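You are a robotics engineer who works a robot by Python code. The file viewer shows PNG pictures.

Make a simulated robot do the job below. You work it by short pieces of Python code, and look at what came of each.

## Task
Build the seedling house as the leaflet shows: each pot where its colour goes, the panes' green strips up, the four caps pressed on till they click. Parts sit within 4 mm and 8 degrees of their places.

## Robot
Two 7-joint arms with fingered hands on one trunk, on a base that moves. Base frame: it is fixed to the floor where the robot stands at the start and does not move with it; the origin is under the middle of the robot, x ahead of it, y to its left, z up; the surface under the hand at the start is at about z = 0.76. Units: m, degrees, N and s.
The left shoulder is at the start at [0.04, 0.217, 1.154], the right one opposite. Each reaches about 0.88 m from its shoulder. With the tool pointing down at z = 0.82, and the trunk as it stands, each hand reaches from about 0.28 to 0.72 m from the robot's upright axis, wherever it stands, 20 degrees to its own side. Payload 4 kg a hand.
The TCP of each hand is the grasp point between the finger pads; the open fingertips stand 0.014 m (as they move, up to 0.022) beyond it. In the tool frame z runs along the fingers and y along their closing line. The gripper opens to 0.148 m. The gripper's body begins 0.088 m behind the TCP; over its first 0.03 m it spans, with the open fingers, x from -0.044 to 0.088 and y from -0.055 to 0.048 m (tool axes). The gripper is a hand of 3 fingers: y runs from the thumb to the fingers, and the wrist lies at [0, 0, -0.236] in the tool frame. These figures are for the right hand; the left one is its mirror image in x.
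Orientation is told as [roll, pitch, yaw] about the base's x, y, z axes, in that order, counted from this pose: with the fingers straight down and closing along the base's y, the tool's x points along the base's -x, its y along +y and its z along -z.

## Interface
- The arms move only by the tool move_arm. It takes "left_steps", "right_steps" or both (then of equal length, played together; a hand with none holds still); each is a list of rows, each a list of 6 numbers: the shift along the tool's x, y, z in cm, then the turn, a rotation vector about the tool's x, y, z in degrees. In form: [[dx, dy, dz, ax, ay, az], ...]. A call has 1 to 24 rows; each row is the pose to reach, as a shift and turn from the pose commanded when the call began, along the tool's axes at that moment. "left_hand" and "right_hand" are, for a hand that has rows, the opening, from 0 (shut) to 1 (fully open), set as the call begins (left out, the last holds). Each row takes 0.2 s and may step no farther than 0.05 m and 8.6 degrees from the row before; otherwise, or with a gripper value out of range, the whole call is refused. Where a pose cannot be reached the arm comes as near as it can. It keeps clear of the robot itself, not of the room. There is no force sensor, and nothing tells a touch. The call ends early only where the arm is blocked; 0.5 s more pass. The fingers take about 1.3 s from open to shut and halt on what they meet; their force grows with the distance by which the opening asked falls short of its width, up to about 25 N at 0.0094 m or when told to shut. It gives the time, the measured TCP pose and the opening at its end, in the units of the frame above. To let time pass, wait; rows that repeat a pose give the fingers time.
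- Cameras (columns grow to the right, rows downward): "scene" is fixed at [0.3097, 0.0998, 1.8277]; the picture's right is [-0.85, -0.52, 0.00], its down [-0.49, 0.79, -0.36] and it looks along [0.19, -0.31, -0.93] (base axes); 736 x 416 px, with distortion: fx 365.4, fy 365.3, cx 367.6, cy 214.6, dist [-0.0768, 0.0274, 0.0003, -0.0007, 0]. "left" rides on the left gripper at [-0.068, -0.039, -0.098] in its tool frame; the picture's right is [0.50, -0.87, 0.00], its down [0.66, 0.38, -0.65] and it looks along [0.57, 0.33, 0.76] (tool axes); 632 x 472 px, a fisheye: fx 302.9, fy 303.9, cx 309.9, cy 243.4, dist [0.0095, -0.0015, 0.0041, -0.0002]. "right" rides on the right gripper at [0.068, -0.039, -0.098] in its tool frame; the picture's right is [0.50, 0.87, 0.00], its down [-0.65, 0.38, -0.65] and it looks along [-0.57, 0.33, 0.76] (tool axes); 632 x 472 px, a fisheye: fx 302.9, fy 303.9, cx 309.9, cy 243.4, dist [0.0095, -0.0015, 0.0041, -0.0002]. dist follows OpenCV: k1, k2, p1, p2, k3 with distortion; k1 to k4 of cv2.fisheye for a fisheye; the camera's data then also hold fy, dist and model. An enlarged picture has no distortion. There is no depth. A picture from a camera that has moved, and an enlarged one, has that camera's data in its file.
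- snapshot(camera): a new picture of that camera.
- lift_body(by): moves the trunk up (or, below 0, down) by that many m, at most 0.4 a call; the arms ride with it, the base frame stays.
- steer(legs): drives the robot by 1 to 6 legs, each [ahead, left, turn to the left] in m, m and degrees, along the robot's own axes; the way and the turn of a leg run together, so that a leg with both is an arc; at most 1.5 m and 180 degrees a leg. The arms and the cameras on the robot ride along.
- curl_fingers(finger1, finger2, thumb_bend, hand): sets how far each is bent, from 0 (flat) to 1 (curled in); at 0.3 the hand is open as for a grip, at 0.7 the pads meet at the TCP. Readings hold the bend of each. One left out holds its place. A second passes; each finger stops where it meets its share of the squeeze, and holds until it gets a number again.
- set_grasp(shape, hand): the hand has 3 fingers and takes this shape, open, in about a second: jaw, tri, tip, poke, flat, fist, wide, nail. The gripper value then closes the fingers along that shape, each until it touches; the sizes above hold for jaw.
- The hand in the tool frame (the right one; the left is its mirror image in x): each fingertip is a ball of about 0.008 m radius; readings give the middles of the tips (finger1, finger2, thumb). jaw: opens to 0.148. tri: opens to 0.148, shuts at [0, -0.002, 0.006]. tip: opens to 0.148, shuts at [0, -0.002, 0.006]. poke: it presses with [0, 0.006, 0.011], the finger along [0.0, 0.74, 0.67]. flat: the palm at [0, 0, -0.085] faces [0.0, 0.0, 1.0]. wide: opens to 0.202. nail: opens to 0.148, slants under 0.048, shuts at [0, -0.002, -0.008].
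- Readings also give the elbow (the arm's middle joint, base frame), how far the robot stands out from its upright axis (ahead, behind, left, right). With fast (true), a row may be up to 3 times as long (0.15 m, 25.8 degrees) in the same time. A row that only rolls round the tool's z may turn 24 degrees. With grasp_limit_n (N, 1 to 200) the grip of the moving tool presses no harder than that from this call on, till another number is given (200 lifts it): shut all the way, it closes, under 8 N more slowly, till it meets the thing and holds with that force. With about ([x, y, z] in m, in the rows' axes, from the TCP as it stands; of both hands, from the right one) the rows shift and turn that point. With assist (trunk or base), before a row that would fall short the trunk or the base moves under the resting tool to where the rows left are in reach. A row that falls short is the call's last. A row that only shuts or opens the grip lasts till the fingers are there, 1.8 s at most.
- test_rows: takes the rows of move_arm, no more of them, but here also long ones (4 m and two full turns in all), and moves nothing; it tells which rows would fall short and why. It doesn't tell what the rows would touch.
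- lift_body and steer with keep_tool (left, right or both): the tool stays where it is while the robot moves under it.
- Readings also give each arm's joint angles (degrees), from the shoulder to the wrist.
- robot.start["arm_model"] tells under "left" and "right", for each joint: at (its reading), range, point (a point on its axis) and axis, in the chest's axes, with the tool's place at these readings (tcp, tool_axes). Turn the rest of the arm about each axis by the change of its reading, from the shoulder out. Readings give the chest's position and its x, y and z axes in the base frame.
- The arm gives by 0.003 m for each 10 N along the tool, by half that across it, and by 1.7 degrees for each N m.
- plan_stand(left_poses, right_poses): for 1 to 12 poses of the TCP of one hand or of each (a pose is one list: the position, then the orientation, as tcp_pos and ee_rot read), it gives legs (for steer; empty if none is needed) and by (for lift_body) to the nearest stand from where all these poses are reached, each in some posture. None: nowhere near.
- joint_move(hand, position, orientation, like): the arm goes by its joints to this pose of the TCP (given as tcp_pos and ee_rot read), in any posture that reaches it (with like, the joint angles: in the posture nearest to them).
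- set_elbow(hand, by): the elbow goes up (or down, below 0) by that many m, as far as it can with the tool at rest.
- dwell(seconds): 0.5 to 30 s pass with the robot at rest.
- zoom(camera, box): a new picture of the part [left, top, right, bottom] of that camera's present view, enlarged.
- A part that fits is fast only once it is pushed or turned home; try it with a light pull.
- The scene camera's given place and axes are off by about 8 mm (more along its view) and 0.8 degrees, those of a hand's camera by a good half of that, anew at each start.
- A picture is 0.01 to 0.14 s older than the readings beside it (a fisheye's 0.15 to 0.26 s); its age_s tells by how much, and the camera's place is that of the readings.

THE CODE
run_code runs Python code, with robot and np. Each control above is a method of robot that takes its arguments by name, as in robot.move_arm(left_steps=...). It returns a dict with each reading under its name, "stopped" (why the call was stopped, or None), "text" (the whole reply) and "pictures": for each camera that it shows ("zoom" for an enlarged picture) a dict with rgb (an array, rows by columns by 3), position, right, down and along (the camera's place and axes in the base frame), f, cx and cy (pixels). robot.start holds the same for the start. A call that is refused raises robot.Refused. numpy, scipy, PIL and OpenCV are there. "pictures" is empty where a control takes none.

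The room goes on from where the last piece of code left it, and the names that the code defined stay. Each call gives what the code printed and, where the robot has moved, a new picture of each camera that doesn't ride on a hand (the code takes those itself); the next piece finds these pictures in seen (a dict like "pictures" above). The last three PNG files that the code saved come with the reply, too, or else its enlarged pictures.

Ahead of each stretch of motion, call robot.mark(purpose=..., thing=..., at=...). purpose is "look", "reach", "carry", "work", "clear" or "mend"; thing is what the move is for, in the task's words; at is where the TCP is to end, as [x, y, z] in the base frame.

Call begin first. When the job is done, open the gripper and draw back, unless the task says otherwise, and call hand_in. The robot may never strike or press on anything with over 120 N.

Request:
begin()

```text
The code runs in /workdir/runs/start0.
time_s: 0.0
left_tcp_pos: [0.5702, 0.1022, 1.1029]
left_ee_rot: [0.0, -0.1, 0.0]
left_width: 0.1476
left_shape: jaw
left_bend: [0.3, 0.3, 0.3]
left_fingertips: [[-0.0711, 0.0405, 0.0064], [0.0714, 0.0406, 0.0062], [0.0, -0.0815, 0.0061]]
left_joint angles: [114.9, 17.3, -100.8, 68.1, -106.9, 118.2, -80.0]
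left_elbow: [0.3673, 0.2971, 1.2992]
right_tcp_pos: [0.4254, -0.3039, 1.1012]
right_ee_rot: [0.1, 0.1, -0.1]
right_width: 0.1478
right_shape: jaw
right_bend: [0.3, 0.3, 0.3]
right_fingertips: [[0.0718, 0.0408, 0.006], [-0.071, 0.0413, 0.0061], [0.0004, -0.0818, 0.006]]
right_joint angles: [110.3, 56.1, -81.9, 108.5, -125.2, 140.9, 91.9]
right_elbow: [0.2521, -0.5031, 1.2391]
trunk travel left (down, up): [-0.325, 0.181]
robot x, y, heading: [0.0024, -0.0011, 0.1]
stands out: [0.666, 0.276, 0.37, 0.575]
chest position: [0.0043, -0.0016, 1.1531]
chest axes: [[1.0, 0.0, -0.0046], [0.0, 1.0, 0.0011], [0.0046, -0.0011, 1.0]]
at 0 s; pictures: scene
```

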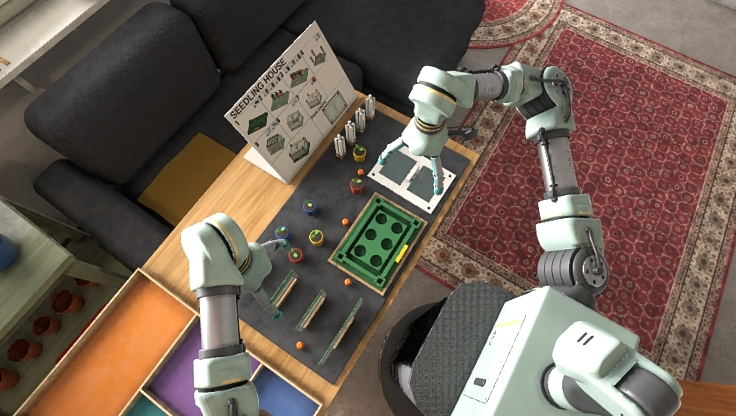

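```python
from PIL import Image
import os
print(robot.start.keys())
print(robot.start["text"])
print(robot.start["arm_model"])
def save(p,name,scale=1):
    im=Image.fromarray(p['rgb'] if isinstance(p,dict) else p)
    if scale!=1: im=im.resize((int(im.width*scale),int(im.height*scale)),Image.LANCZOS)
    im.save(name)
z=robot.zoom(camera='scene',box=[215,10,375,190])
print(z.keys()); p=z['pictures']['zoom']; print({k:v for k,v in p.items() if k!='rgb'},p['rgb'].shape)
save(p,'leaf.png')
l=robot.snapshot(camera='left'); r=robot.snapshot(camera='right')
save(l['pictures']['left'],'l.png'); save(r['pictures']['right'],'r.png')
print({k:v for k,v in l['pictures']['left'].items() if k!='rgb'})
```

```text
dict_keys(['stopped', 'text', 'time_s', 'left_tcp_pos', 'left_ee_rot', 'left_width', 'left_shape', 'left_bend', 'left_fingertips', 'left_joint angles', 'left_elbow', 'right_tcp_pos', 'right_ee_rot', 'right_width', 'right_shape', 'right_bend', 'right_fingertips', 'right_joint angles', 'right_elbow', 'trunk travel left (down, up)', 'robot x, y, heading', 'stands out', 'chest position', 'chest axes', 'pictures', 'arm_model'])
time_s: 0.0
left_tcp_pos: [0.5702, 0.1022, 1.1029]
left_ee_rot: [0.0, -0.1, 0.0]
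left_width: 0.1476
left_shape: jaw
left_bend: [0.3, 0.3, 0.3]
left_fingertips: [[-0.0711, 0.0405, 0.0064], [0.0714, 0.0406, 0.0062], [0.0, -0.0815, 0.0061]]
left_joint angles: [114.9, 17.3, -100.8, 68.1, -106.9, 118.2, -80.0]
left_elbow: [0.3673, 0.2971, 1.2992]
right_tcp_pos: [0.4254, -0.3039, 1.1012]
right_ee_rot: [0.1, 0.1, -0.1]
right_width: 0.1478
right_shape: jaw
right_bend: [0.3, 0.3, 0.3]
right_fingertips: [[0.0718, 0.0408, 0.006], [-0.071, 0.0413, 0.0061], [0.0004, -0.0818, 0.006]]
right_joint angles: [110.3, 56.1, -81.9, 108.5, -125.2, 140.9, 91.9]
right_elbow: [0.2521, -0.5031, 1.2391]
trunk travel left (down, up): [-0.325, 0.181]
robot x, y, heading: [0.0024, -0.0011, 0.1]
stands out: [0.666, 0.276, 0.37, 0.575]
chest position: [0.0043, -0.0016, 1.1531]
chest axes: [[1.0, 0.0, -0.0046], [0.0, 1.0, 0.0011], [0.0046, -0.0011, 1.0]]
{'left': {'at': [114.91, 17.3, -100.75, 68.14, -106.92, 118.19, -80.02], 'range': [[-66.0, 170.0], [-23.0, 147.0], [-147.0, 147.0], [2.0, 144.0], [-164.0, 164.0], [-164.0, 164.0], [-172.0, 172.0]], 'point': [[0.0346, 0.1477, 0.0008], [0.0346, 0.2178, 0.0007], [0.1293, 0.2505, 0.0452], [0.3606, 0.2984, 0.1476], [0.4378, 0.2497, 0.1693], [0.5588, 0.1062, 0.1902], [0.5593, 0.1061, 0.1352]], 'axis': [[0.0, -1.0, 0.0011], [-0.4253, 0.001, 0.905], [-0.8641, -0.2977, -0.4058], [0.3677, 0.1771, -0.9129], [-0.6407, 0.7597, -0.1107], [0.1452, 0.8537, 0.5002], [-0.0086, 0.0015, 1.0]], 'slides': [False, False, False, False, False, False, False], 'tcp': [0.5609, 0.1058, -0.0455], 'tool_axes': [[-1.0, -0.0007, -0.0086], [-0.0007, 1.0, -0.0015], [0.0086, -0.0015, -1.0]]}, 'right': {'at': [110.33, 56.1, -81.95, 108.48, -125.24, 140.93, 91.9], 'range': [[-66.0, 170.0], [-23.0, 147.0], [-147.0, 147.0], [2.0, 144.0], [-164.0, 164.0], [-164.0, 164.0], [-172.0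, 172.0]], 'point': [[0.0346, -0.1451, 0.0012], [0.0346, -0.2153, 0.0012], [0.0919, -0.3062, 0.0228], [0.247, -0.5017, 0.0858], [0.3147, -0.4501, 0.1253], [0.4124, -0.3014, 0.1886], [0.4129, -0.3015, 0.1336]], 'axis': [[0.0, -1.0, 0.0011], [0.3517, -0.001, -0.9361], [0.5221, -0.8298, 0.1971], [-0.4571, -0.0771, 0.8861], [0.5174, 0.7873, 0.3354], [-0.0246, 0.865, -0.5012], [0.0081, -0.0009, -1.0]], 'slides': [False, False, False, False, False, False, False], 'tcp': [0.4144, -0.3016, -0.0471], 'tool_axes': [[-1.0, 0.0001, -0.0081], [0.0001, 1.0, -0.0009], [0.0081, -0.0009, -1.0]]}}
dict_keys(['stopped', 'text', '2.23 times; it has an f, cx and cy of its own', 'pictures'])
{'position': array([0.3097, 0.0998, 1.8277]), 'right': array([-0.8528, -0.5222,  0.    ]), 'down': array([-0.4867,  0.7949, -0.3624]), 'along': array([ 0.1892, -0.309 , -0.932 ]), 'f': 813.4, 'cx': 534.8, 'cy': 470.7, 'age_s': 0.033} (416, 736, 3)
{'position': array([0.6402, 0.0651, 1.1982]), 'right': array([-4.984e-01, -8.670e-01,  4.000e-04]), 'down': array([-0.6552,  0.377 ,  0.6547]), 'along': array([-0.5678,  0.326 , -0.7559]), 'f': 302.9, 'cx': 309.9, 'cy': 243.4, 'fy': 303.9, 'dist': array([ 0.0095, -0.0015,  0.0041, -0.0002]), 'model': 'fisheye', 'age_s': 0.239}
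at 0 s; pictures: leaf.png, l.png, r.png
```

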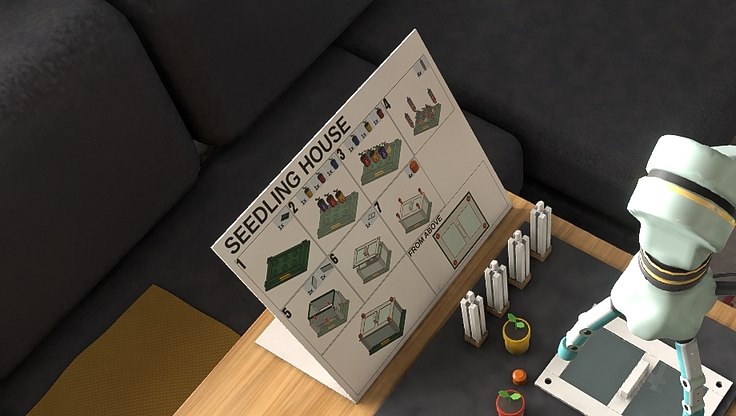

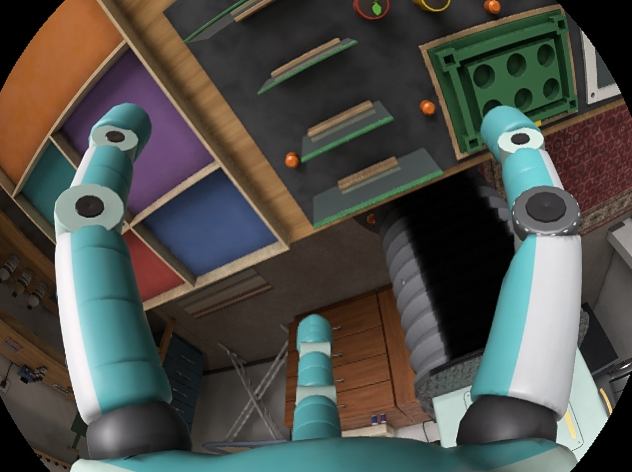

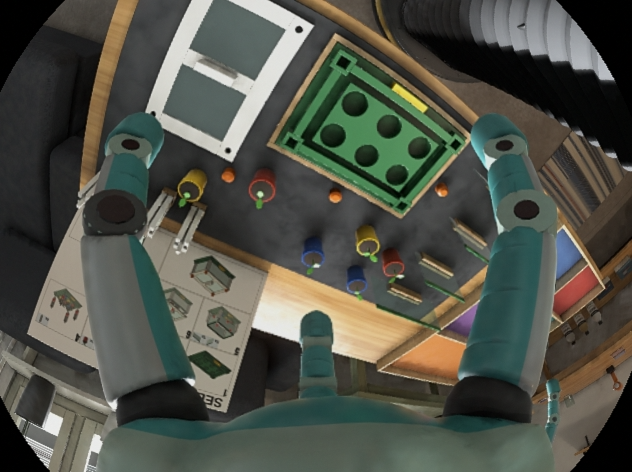

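```python
import cv2
def zoom(cam,box):
    z=robot.zoom(camera=cam,box=[int(b) for b in box]); return z['pictures']['zoom']
def zc(cam,cx,cy,k=6):
    W,H=(736,416) if cam=='scene' else (632,472)
    w=W/k/2;h=H/k/2
    return zoom(cam,[round(cx-w),round(cy-h),round(cx+w),round(cy+h)])
a=zc('scene',290,85); b=zc('scene',295,140); c=zc('scene',300,55)
save(a,'a.png',1.5);save(b,'b.png',1.5);save(c,'c.png',1.5)
print({k:v for k,v in a.items() if k!='rgb'})
```

```text
{'position': array([0.3097, 0.0998, 1.8277]), 'right': array([-0.8528, -0.5222,  0.    ]), 'down': array([-0.4867,  0.7949, -0.3624]), 'along': array([ 0.1892, -0.309 , -0.932 ]), 'f': 2065.3, 'cx': 816.1, 'cy': 953.7, 'age_s': 0.033}
at 0 s; pictures: a.png, b.png, c.png
```

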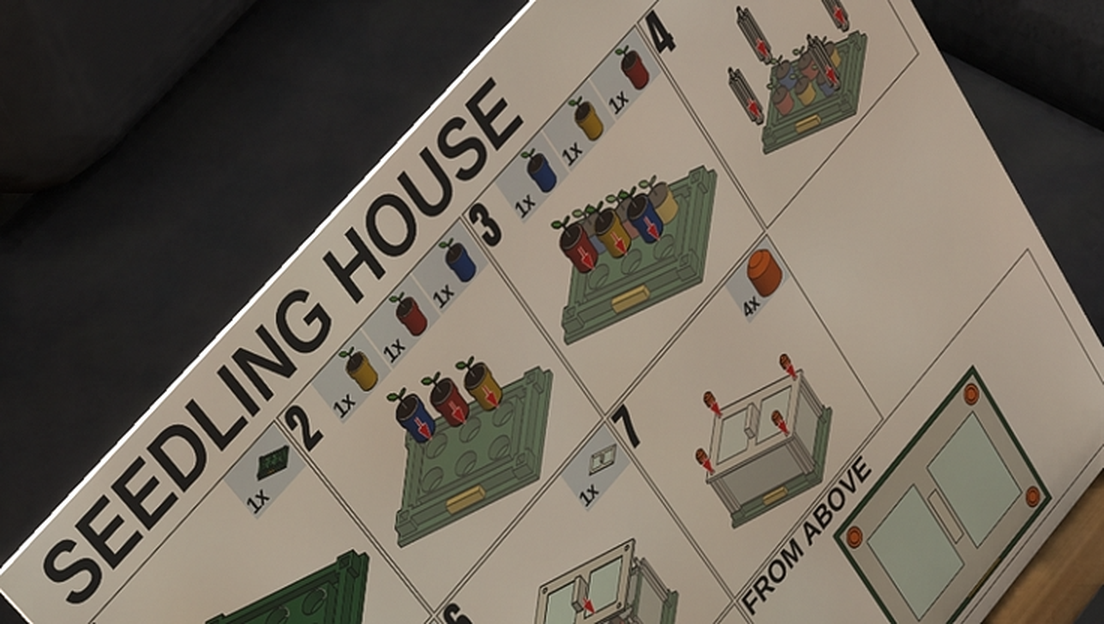

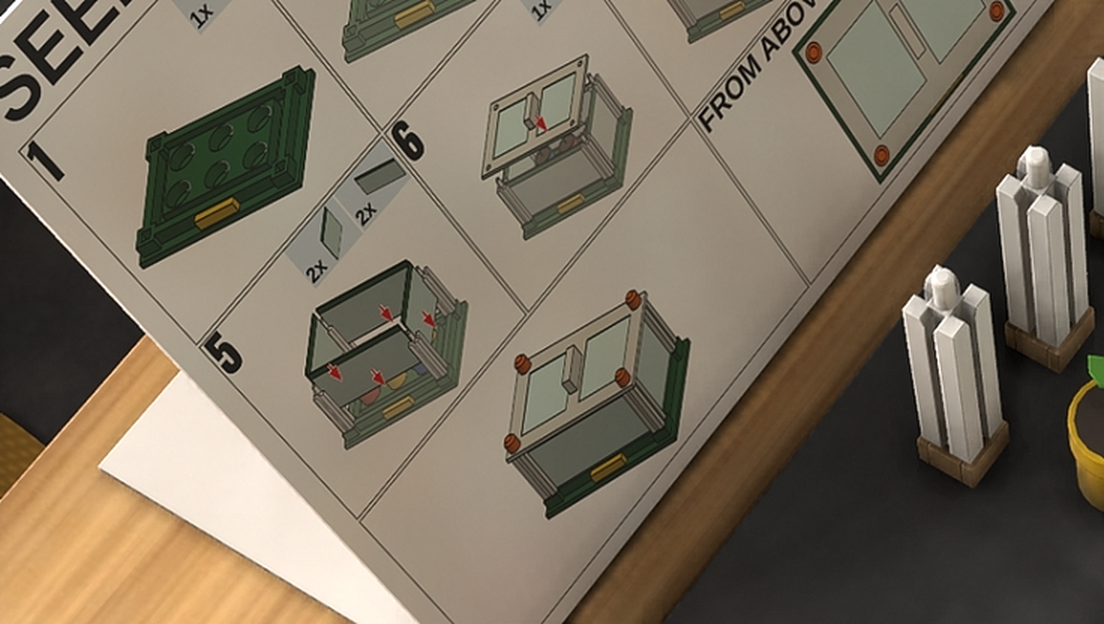

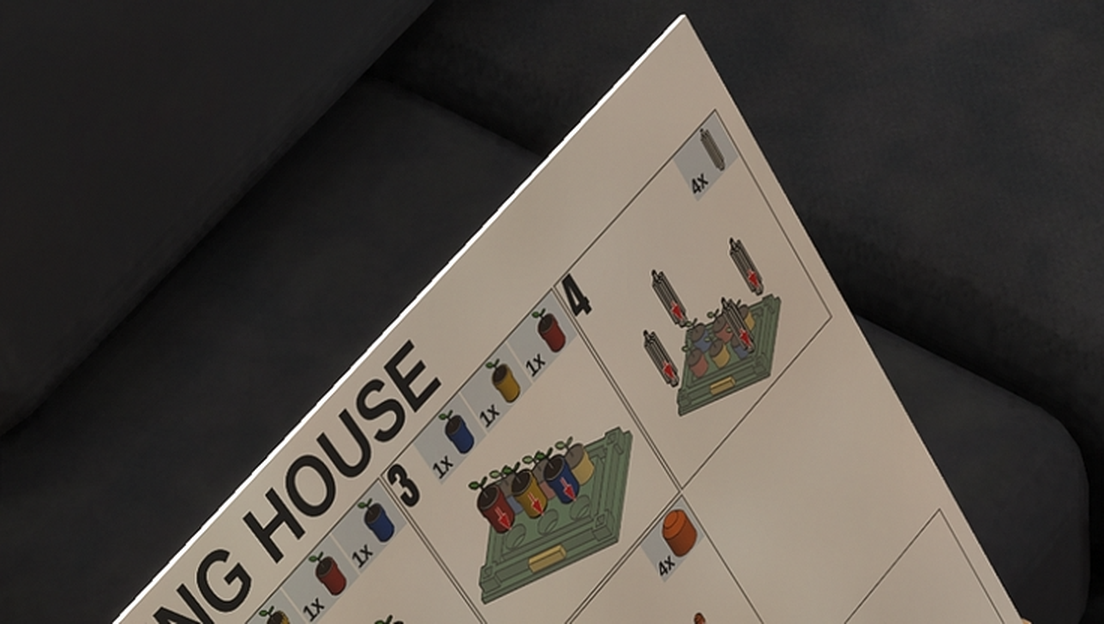

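```python
def camaxes(p): return np.array([p['right'],p['down'],p['along']],float)
def proj(p,X):
    X=np.atleast_2d(np.array(X,float)); R=camaxes(p); c=(X-np.array(p['position']))@R.T
    if p.get('model')=='fisheye':
        r=np.hypot(c[:,0],c[:,1]); th=np.arctan2(r,c[:,2]); k=p['dist']
        td=th*(1+k[0]*th**2+k[1]*th**4+k[2]*th**6+k[3]*th**8); s=td/np.maximum(r,1e-12)
        return np.c_[p['f']*c[:,0]*s+p['cx'],p['fy']*c[:,1]*s+p['cy']]
    x=c[:,0]/c[:,2];y=c[:,1]/c[:,2]
    if 'dist' in p:
        k1,k2,p1,p2,k3=p['dist']; r2=x*x+y*y; d=1+k1*r2+k2*r2**2+k3*r2**3
        x,y=x*d+2*p1*x*y+p2*(r2+2*x*x), y*d+p1*(r2+2*y*y)+2*p2*x*y
    return np.c_[p['f']*x+p['cx'],p.get('fy',p['f'])*y+p['cy']]
def ray(p,uv):
    uv=np.atleast_2d(np.array(uv,float)); R=camaxes(p)
    K=np.array([[p['f'],0,p['cx']],[0,p.get('fy',p['f']),p['cy']],[0,0,1]])
    if p.get('model')=='fisheye':
        x=(uv[:,0]-p['cx'])/p['f'];y=(uv[:,1]-p['cy'])/p['fy']; td=np.hypot(x,y); th=td.copy(); k=p['dist']
        for i in range(20): th=td/(1+k[0]*th**2+k[1]*th**4+k[2]*th**6+k[3]*th**8)
        s=np.sin(th)/np.maximum(td,1e-12); c=np.c_[x*s,y*s,np.cos(th)]
    elif 'dist' in p:
        n=cv2.undistortPoints(uv[:,None,:],K,np.array(p['dist']))[:,0]; c=np.c_[n,np.ones(len(n))]
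    else: c=np.c_[(uv[:,0]-p['cx'])/p['f'],(uv[:,1]-p['cy'])/p['f'],np.ones(len(uv))]
    d=c@np.linalg.inv(R).T; return d/np.linalg.norm(d,axis=1)[:,None]
def onz(p,uv,z):
    d=ray(p,uv); o=np.array(p['position']); t=(z-o[2])/d[:,2]; return o+d*t[:,None]
def mosaic(box,cam='scene',F=2190.):
    # pinhole mosaic of the enlarged pictures
    W,H=(736,416) if cam=='scene' else (632,472)
    w,h=W//6,H//6; tiles=[]
    xs=np.arange(box[0],box[2]-w*0.15,w*0.82); ys=np.arange(box[1],box[3]-h*0.15,h*0.78)
    for y in ys:
        for x in xs:
            x=min(x,W-w);y=min(y,H-h)
            tiles.append(zoom(cam,[x,y,x+w,y+h]))
    t0=tiles[0]; R0=camaxes(t0)
    lo=np.array([1e9,1e9]);hi=-lo
    for t in tiles:
        a=np.array([-t['cx'],-t['cy']])/t['f']*F; b=np.array([W-t['cx'],H-t['cy']])/t['f']*F
        lo=np.minimum(lo,a);hi=np.maximum(hi,b)
    lo=np.floor(lo); sz=np.ceil(hi-lo).astype(int)
    acc=np.zeros((sz[1],sz[0],3),np.float32);ws=np.zeros((sz[1],sz[0]),np.float32)
    wx=np.minimum(np.arange(W),np.arange(W)[::-1]);wy=np.minimum(np.arange(H),np.arange(H)[::-1]); wt=(np.minimum(wx[None],wy[:,None]).astype(np.float32))**3
    for t in tiles:
        s=F/t['f']; M=np.array([[s,0,-t['cx']*s-lo[0]],[0,s,-t['cy']*s-lo[1]]])
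        ww=cv2.warpAffine(wt,M,tuple(sz)); acc+=cv2.warpAffine(t['rgb'].astype(np.float32),M,tuple(sz),flags=cv2.INTER_CUBIC)*ww[...,None]; ws+=ww
    im=np.clip(acc/np.maximum(ws,1e-6)[...,None],0,255).astype(np.uint8)
    return dict(rgb=im,position=t0['position'],right=t0['right'],down=t0['down'],along=t0['along'],f=F,cx=-lo[0],cy=-lo[1])
M0=mosaic([215,10,500,400]); print(M0['rgb'].shape,M0['cx'],M0['cy'])
save(M0,'m0.png',0.5)
```

```text
(2524, 2029, 3) 960.0 1273.0
at 0 s; pictures: m0.png
```

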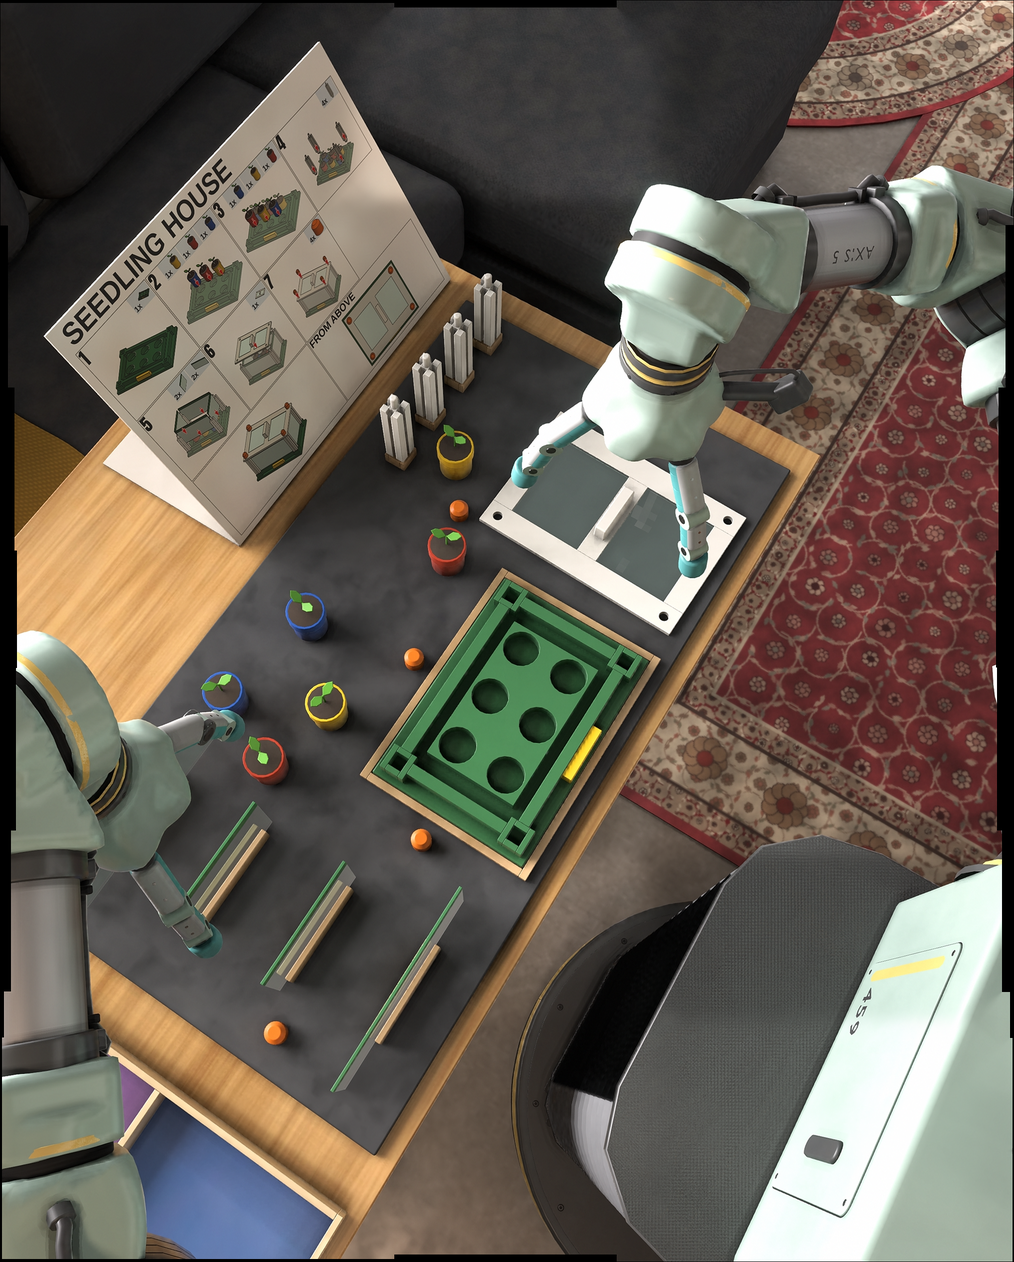

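```python
src=np.float32([[45,337],[318,42],[448,282],[241,546]])*2
dst=np.float32([[0,0],[1700,0],[1700,1200],[0,1200]])
Hh=cv2.getPerspectiveTransform(src,dst)
lf=cv2.warpPerspective(M0['rgb'],Hh,(1700,1200),flags=cv2.INTER_CUBIC)
save(np.clip(lf*1.4,0,255).astype(np.uint8),'leaf.png')
def ortho(p,z,x0,x1,y0,y1,res=0.0005,grid=0.05,gain=1):
    # image up = +x, image left = +y
    xs=np.arange(x1,x0,-res); ys=np.arange(y1,y0,-res)
    X,Y=np.meshgrid(xs,ys,indexing='ij'); P=np.c_[X.ravel(),Y.ravel(),np.full(X.size,z)]
    uv=proj(p,P).reshape(X.shape+(2,)).astype(np.float32)
    im=cv2.remap(p['rgb'],uv[...,0],uv[...,1],cv2.INTER_CUBIC)
    im=np.clip(im*float(gain),0,255).astype(np.uint8).copy()
    if grid:
        for x in np.arange(np.ceil(x0/grid)*grid,x1,grid):
            r=int(round((x1-x)/res)); cv2.line(im,(0,r),(12,r),(255,255,0),1); cv2.putText(im,'%.3f'%x,(14,r+4),0,0.4,(255,255,0),1)
            for y in np.arange(np.ceil(y0/grid)*grid,y1,grid):
                c=int(round((y1-y)/res)); cv2.drawMarker(im,(c,r),(0,255,255),cv2.MARKER_CROSS,7,1)
        for y in np.arange(np.ceil(y0/grid)*grid,y1,grid):
            c=int(round((y1-y)/res)); cv2.line(im,(c,0),(c,12),(255,255,0),1); cv2.putText(im,'%.3f'%y,(c-20,26),0,0.4,(255,255,0),1)
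    return im
save(ortho(M0,0.76,0.2,0.75,-0.6,0.4,res=0.0006),'top.png')
```

```text
at 0 s; pictures: leaf.png, top.png
```

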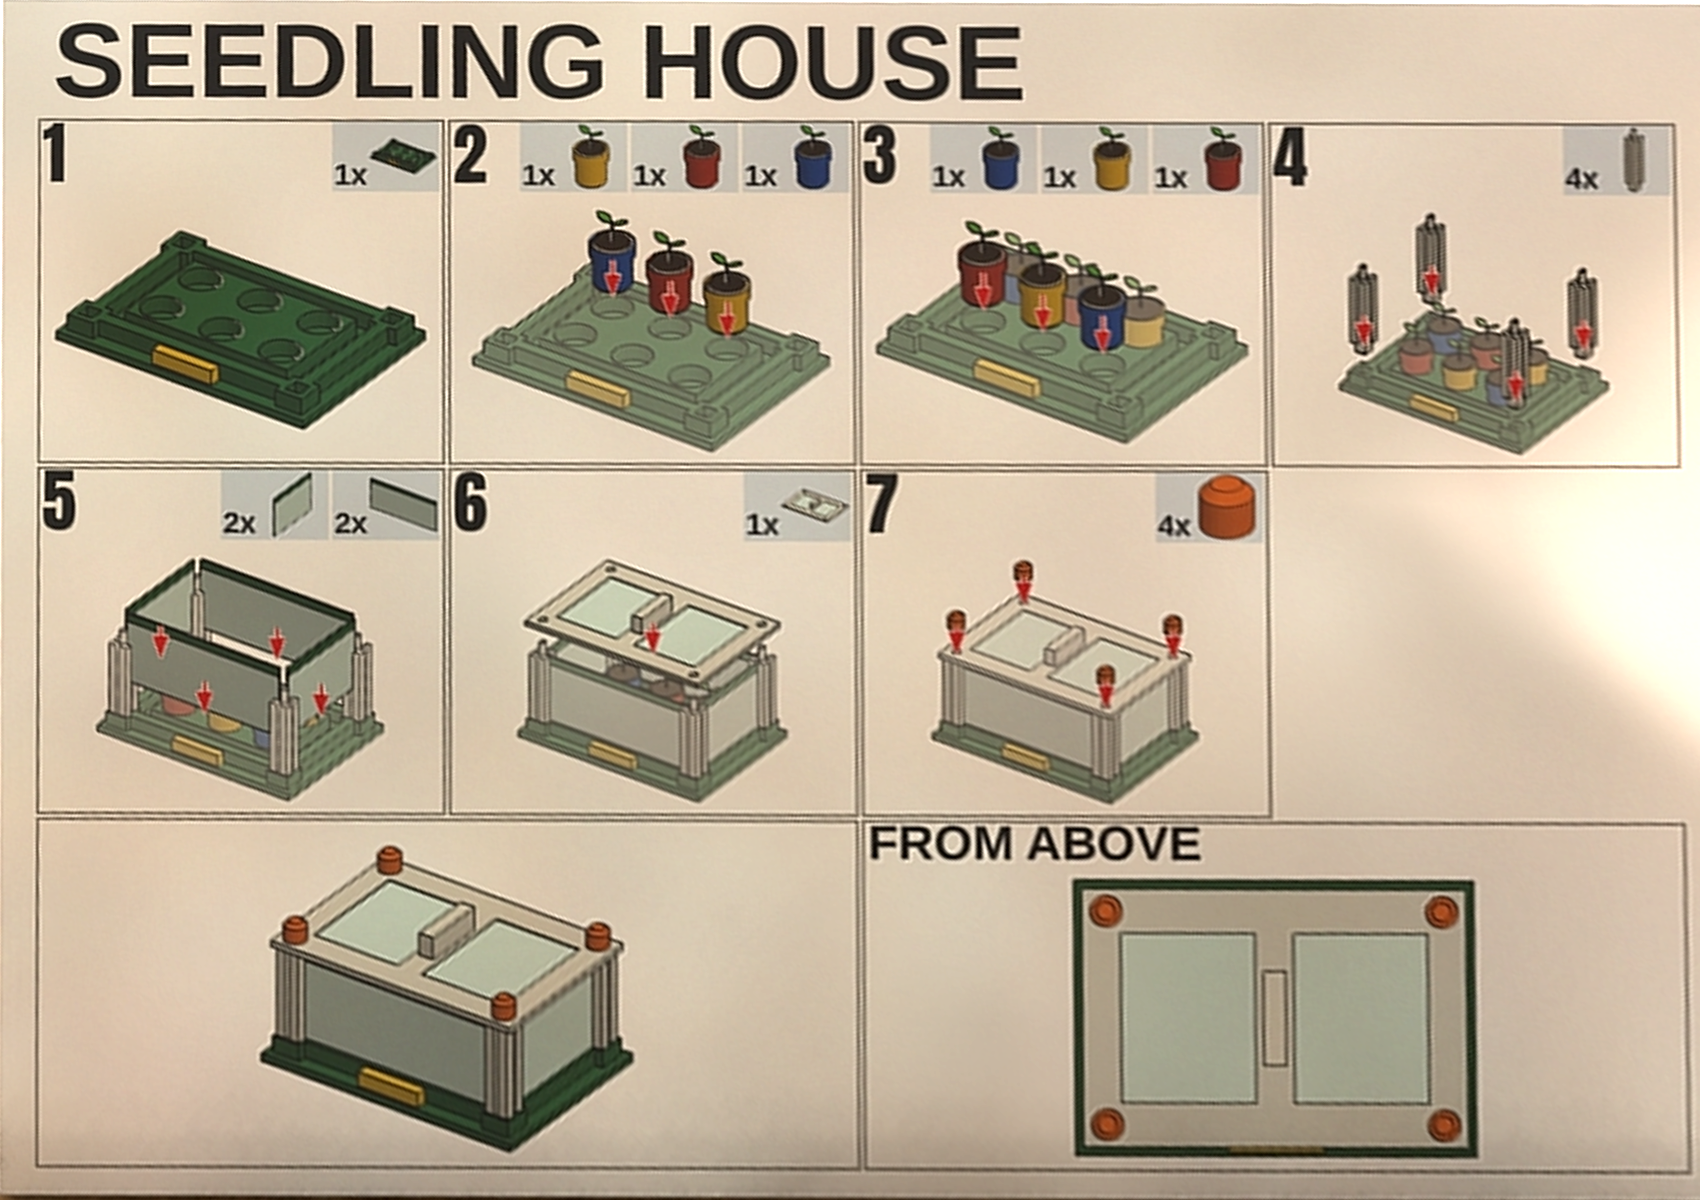

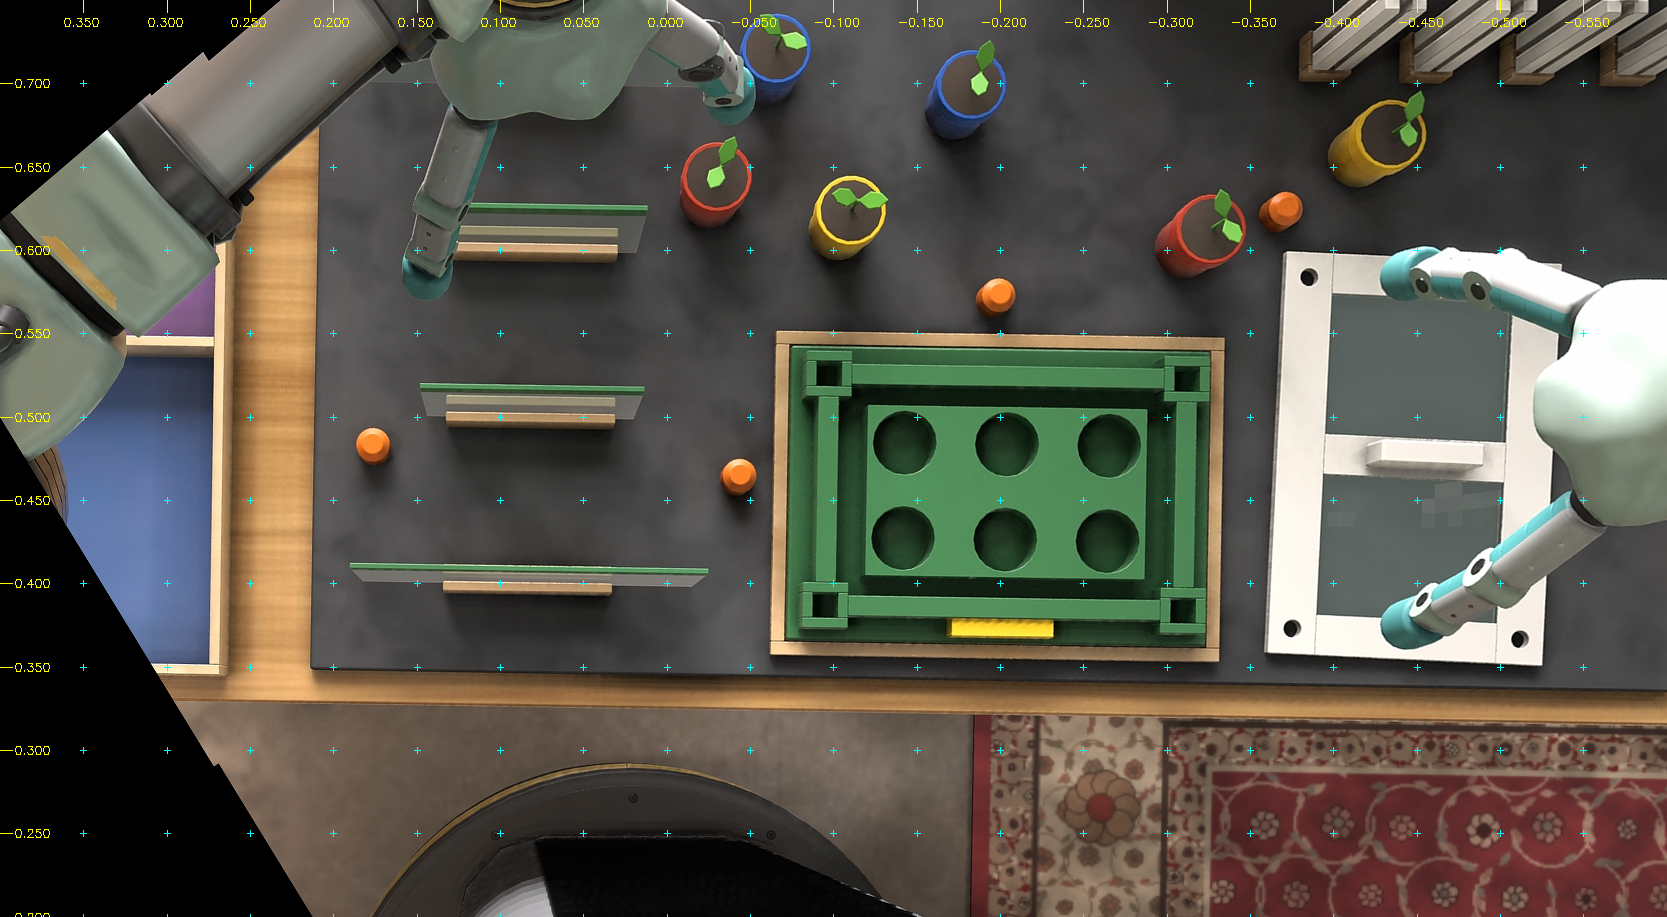

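```python
def crop(p,x0,y0,x1,y1,s=2,gain=1,grid=50,name=None):
    im=p['rgb'][y0:y1,x0:x1]
    im=cv2.resize(im,None,fx=s,fy=s,interpolation=cv2.INTER_CUBIC); im=np.clip(im*float(gain),0,255).astype(np.uint8).copy()
    if grid:
        for x in range(-(-x0//grid)*grid,x1,grid):
            c=int((x-x0+0.5)*s); cv2.line(im,(c,0),(c,8),(255,255,0),1); cv2.putText(im,str(x),(c-14,20),0,0.4,(255,255,0),1)
        for y in range(-(-y0//grid)*grid,y1,grid):
            r=int((y-y0+0.5)*s); cv2.line(im,(0,r),(8,r),(255,255,0),1); cv2.putText(im,str(y),(10,r+4),0,0.4,(255,255,0),1)
    if name: save(im,name)
    return im
crop(M0,700,1120,1340,1780,2,1.3,name='a.png')
crop(M0,740,520,1060,980,3,1.0,name='b.png')
crop(M0,340,1580,960,2220,2,1.3,name='c.png');
```

```text
at 0 s; pictures: a.png, b.png, c.png
```

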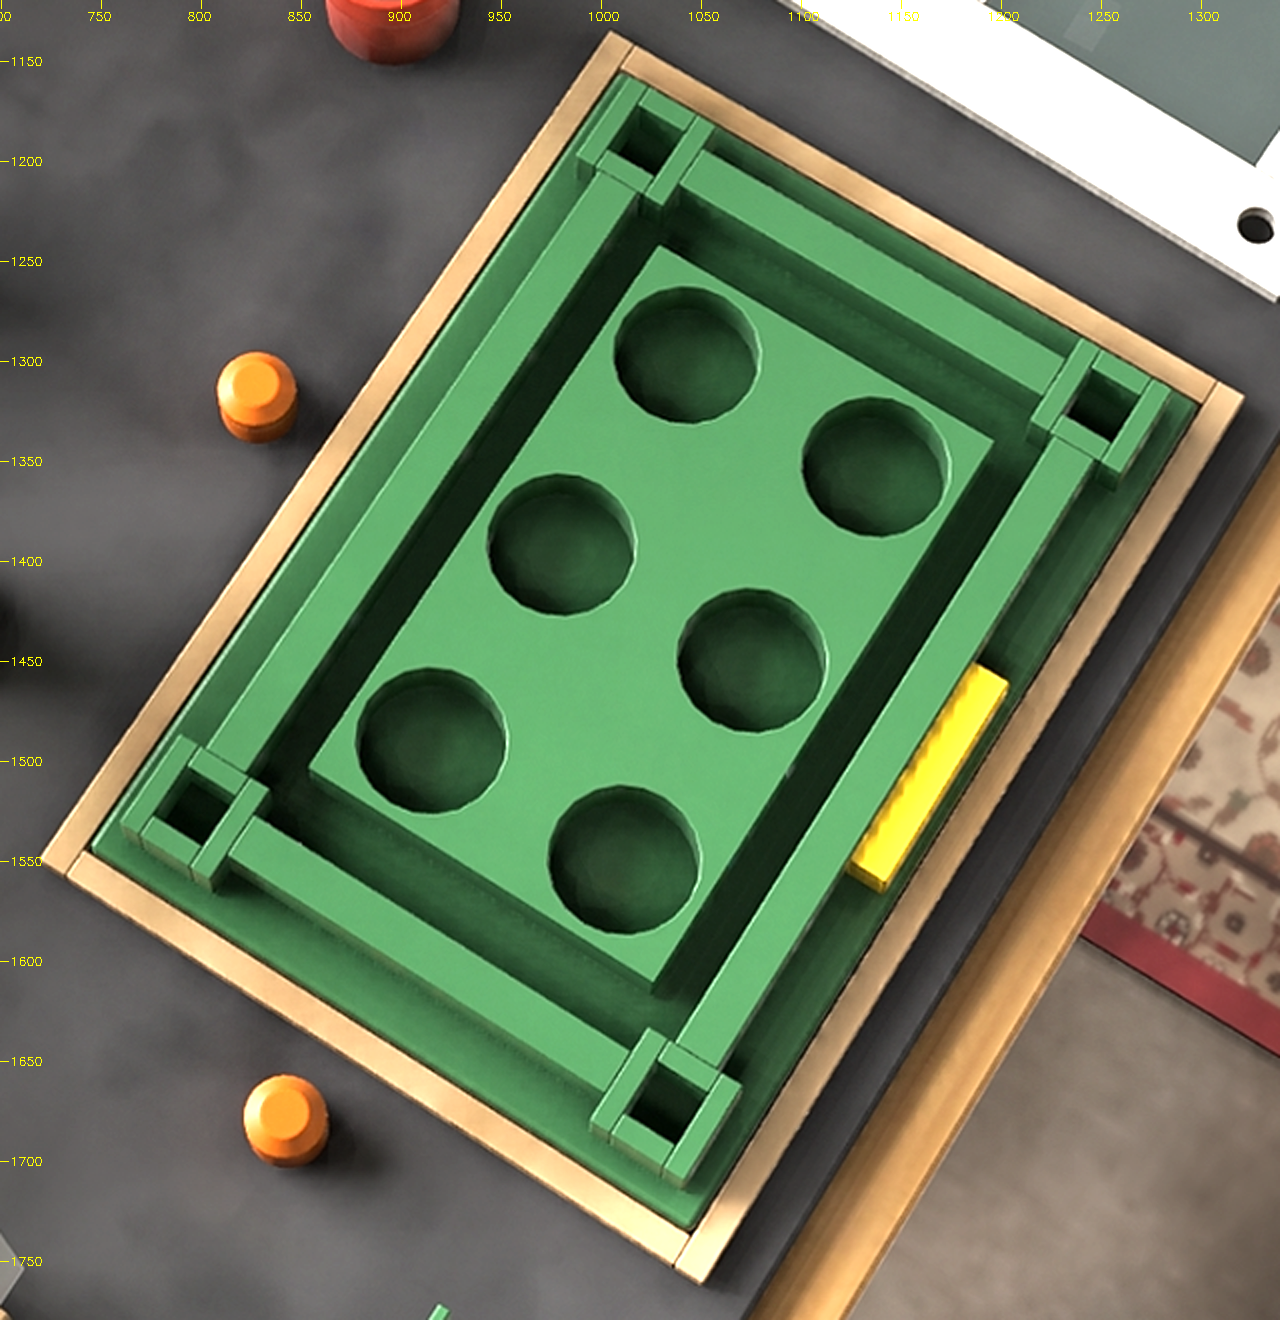

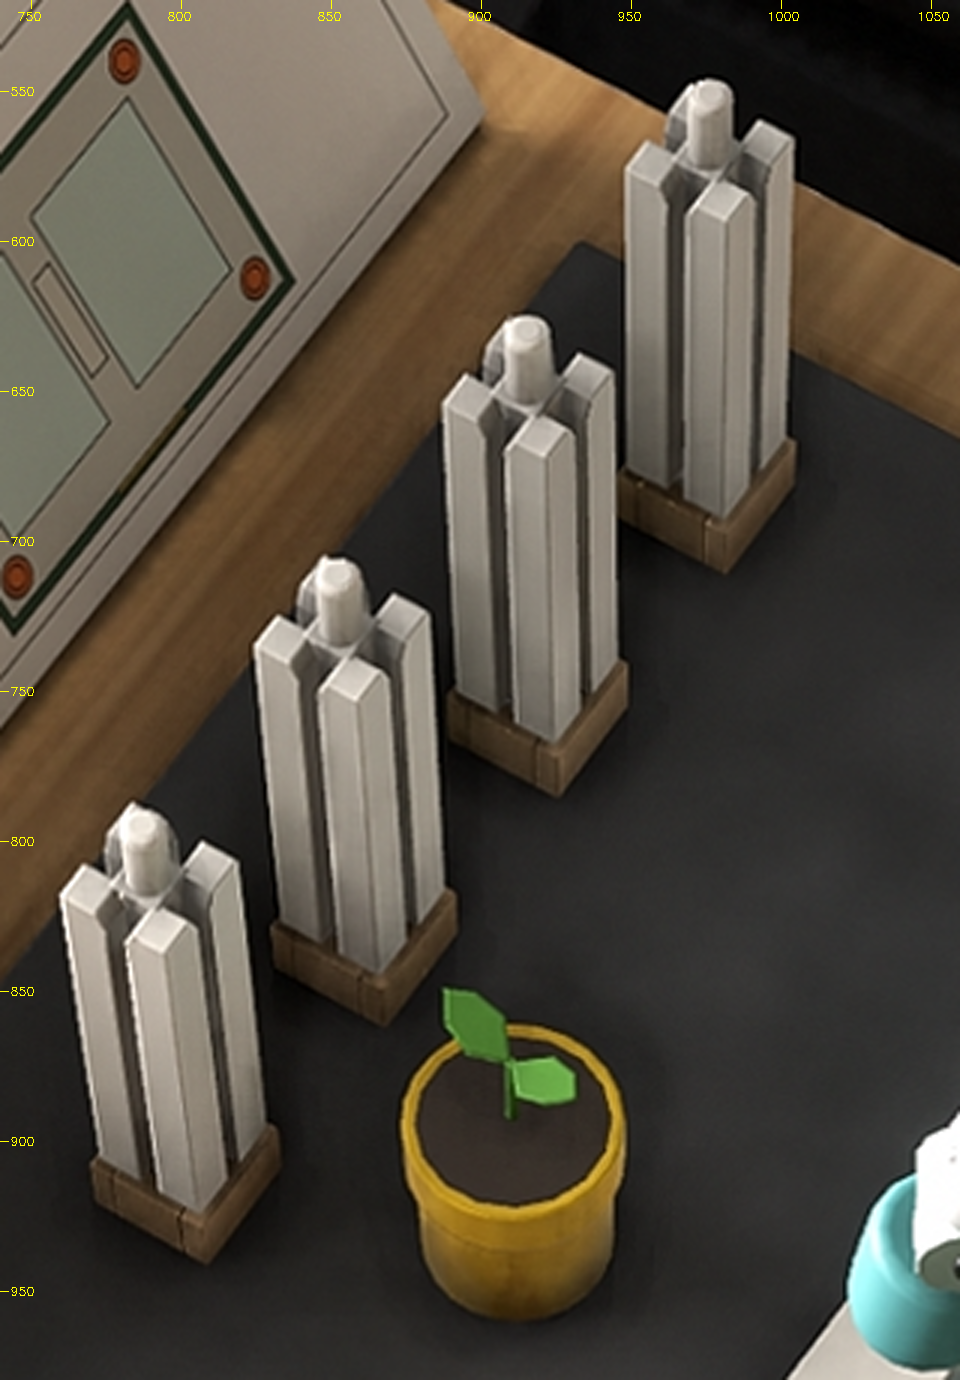

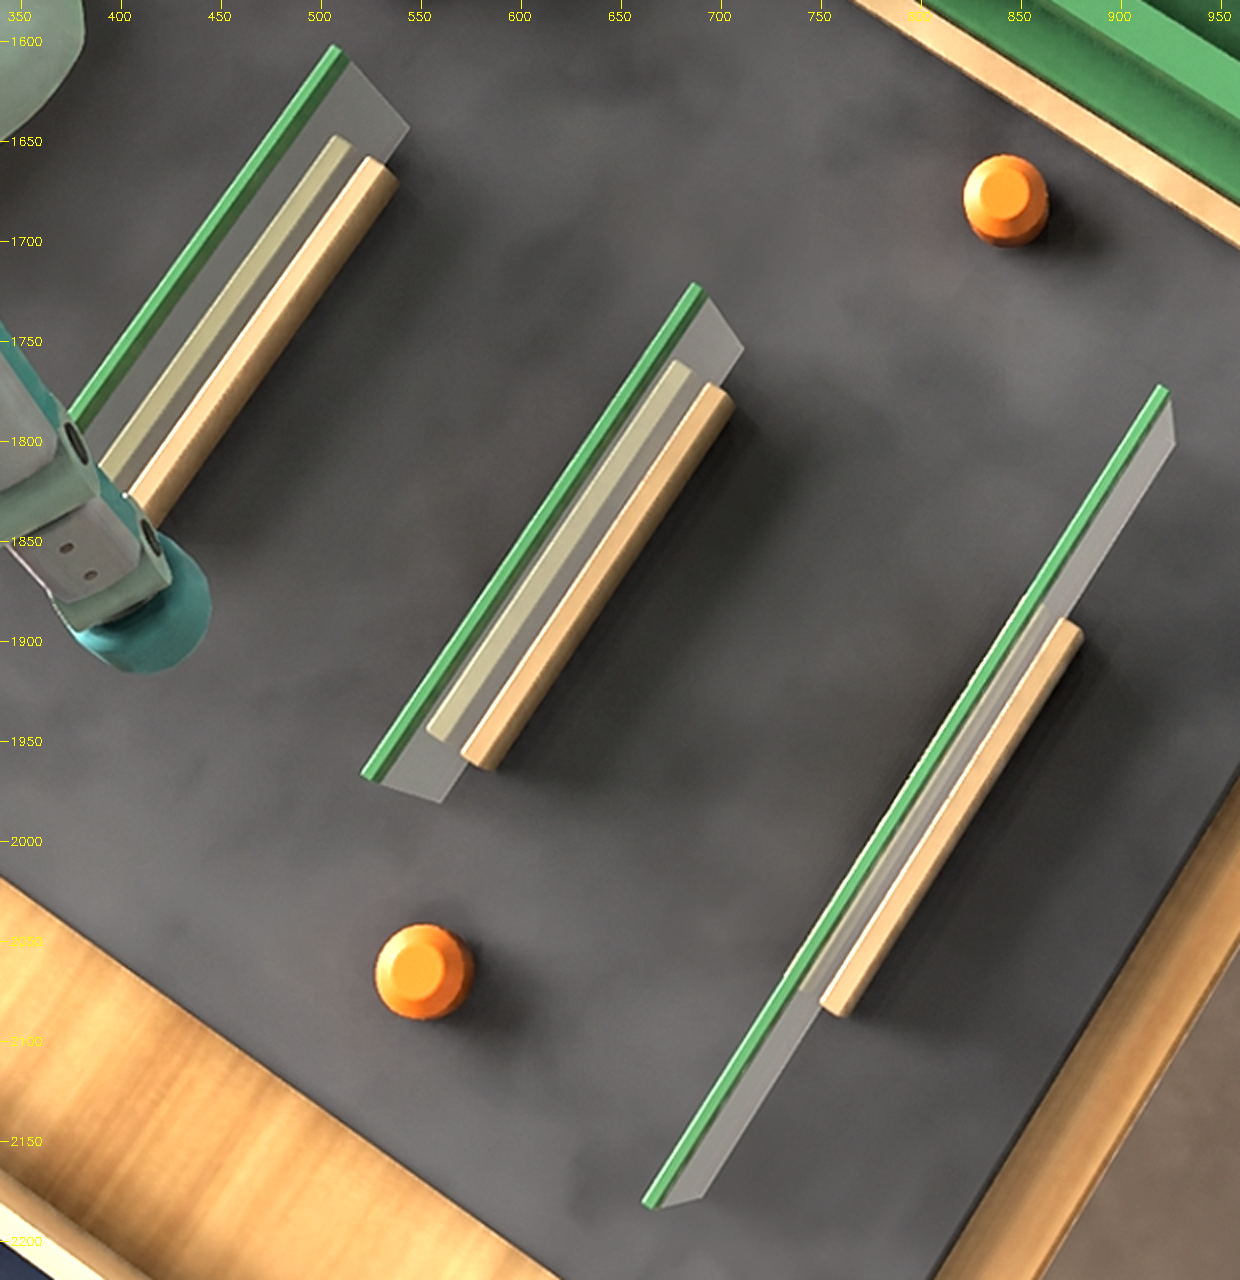

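```python
a=zc('right',370,130,2.5); print({k:v for k,v in a.items() if k!='rgb'},a['rgb'].shape); save(a,'a.png',2)
b=zc('right',190,200,4); print({k:v for k,v in b.items() if k!='rgb'}); save(b,'b.png',2)
c=zc('left',500,90,3); print({k:v for k,v in c.items() if k!='rgb'}); save(c,'c.png',2)
print({k:v for k,v in r['pictures']['right'].items() if k!='rgb'})
```

```text
{'position': array([ 0.3575, -0.3426,  1.1981]), 'right': array([-0.5001,  0.866 ,  0.003 ]), 'down': array([0.6559, 0.3766, 0.6542]), 'along': array([ 0.5654,  0.3291, -0.7563]), 'f': 562.7, 'cx': 147.6, 'cy': 603.1, 'age_s': 0.182} (632, 632, 3)
{'position': array([ 0.3575, -0.3426,  1.1981]), 'right': array([-0.5001,  0.866 ,  0.003 ]), 'down': array([0.6559, 0.3766, 0.6542]), 'along': array([ 0.5654,  0.3291, -0.7563]), 'f': 947.5, 'cx': 760.5, 'cy': 482.6, 'age_s': 0.182}
{'position': array([0.6402, 0.0651, 1.1982]), 'right': array([-4.984e-01, -8.670e-01,  4.000e-04]), 'down': array([-0.6552,  0.377 ,  0.6547]), 'along': array([-0.5678,  0.326 , -0.7559]), 'f': 334.8, 'cx': -86.0, 'cy': 717.7, 'age_s': 0.239}
{'position': array([ 0.3575, -0.3426,  1.1981]), 'right': array([-0.5001,  0.866 ,  0.003 ]), 'down': array([0.6559, 0.3766, 0.6542]), 'along': array([ 0.5654,  0.3291, -0.7563]), 'f': 302.9, 'cx': 309.9, 'cy': 243.4, 'fy': 303.9, 'dist': array([ 0.0095, -0.0015,  0.0041, -0.0002]), 'model': 'fisheye', 'age_s': 0.182}
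at 0 s; pictures: a.png, b.png, c.png
```

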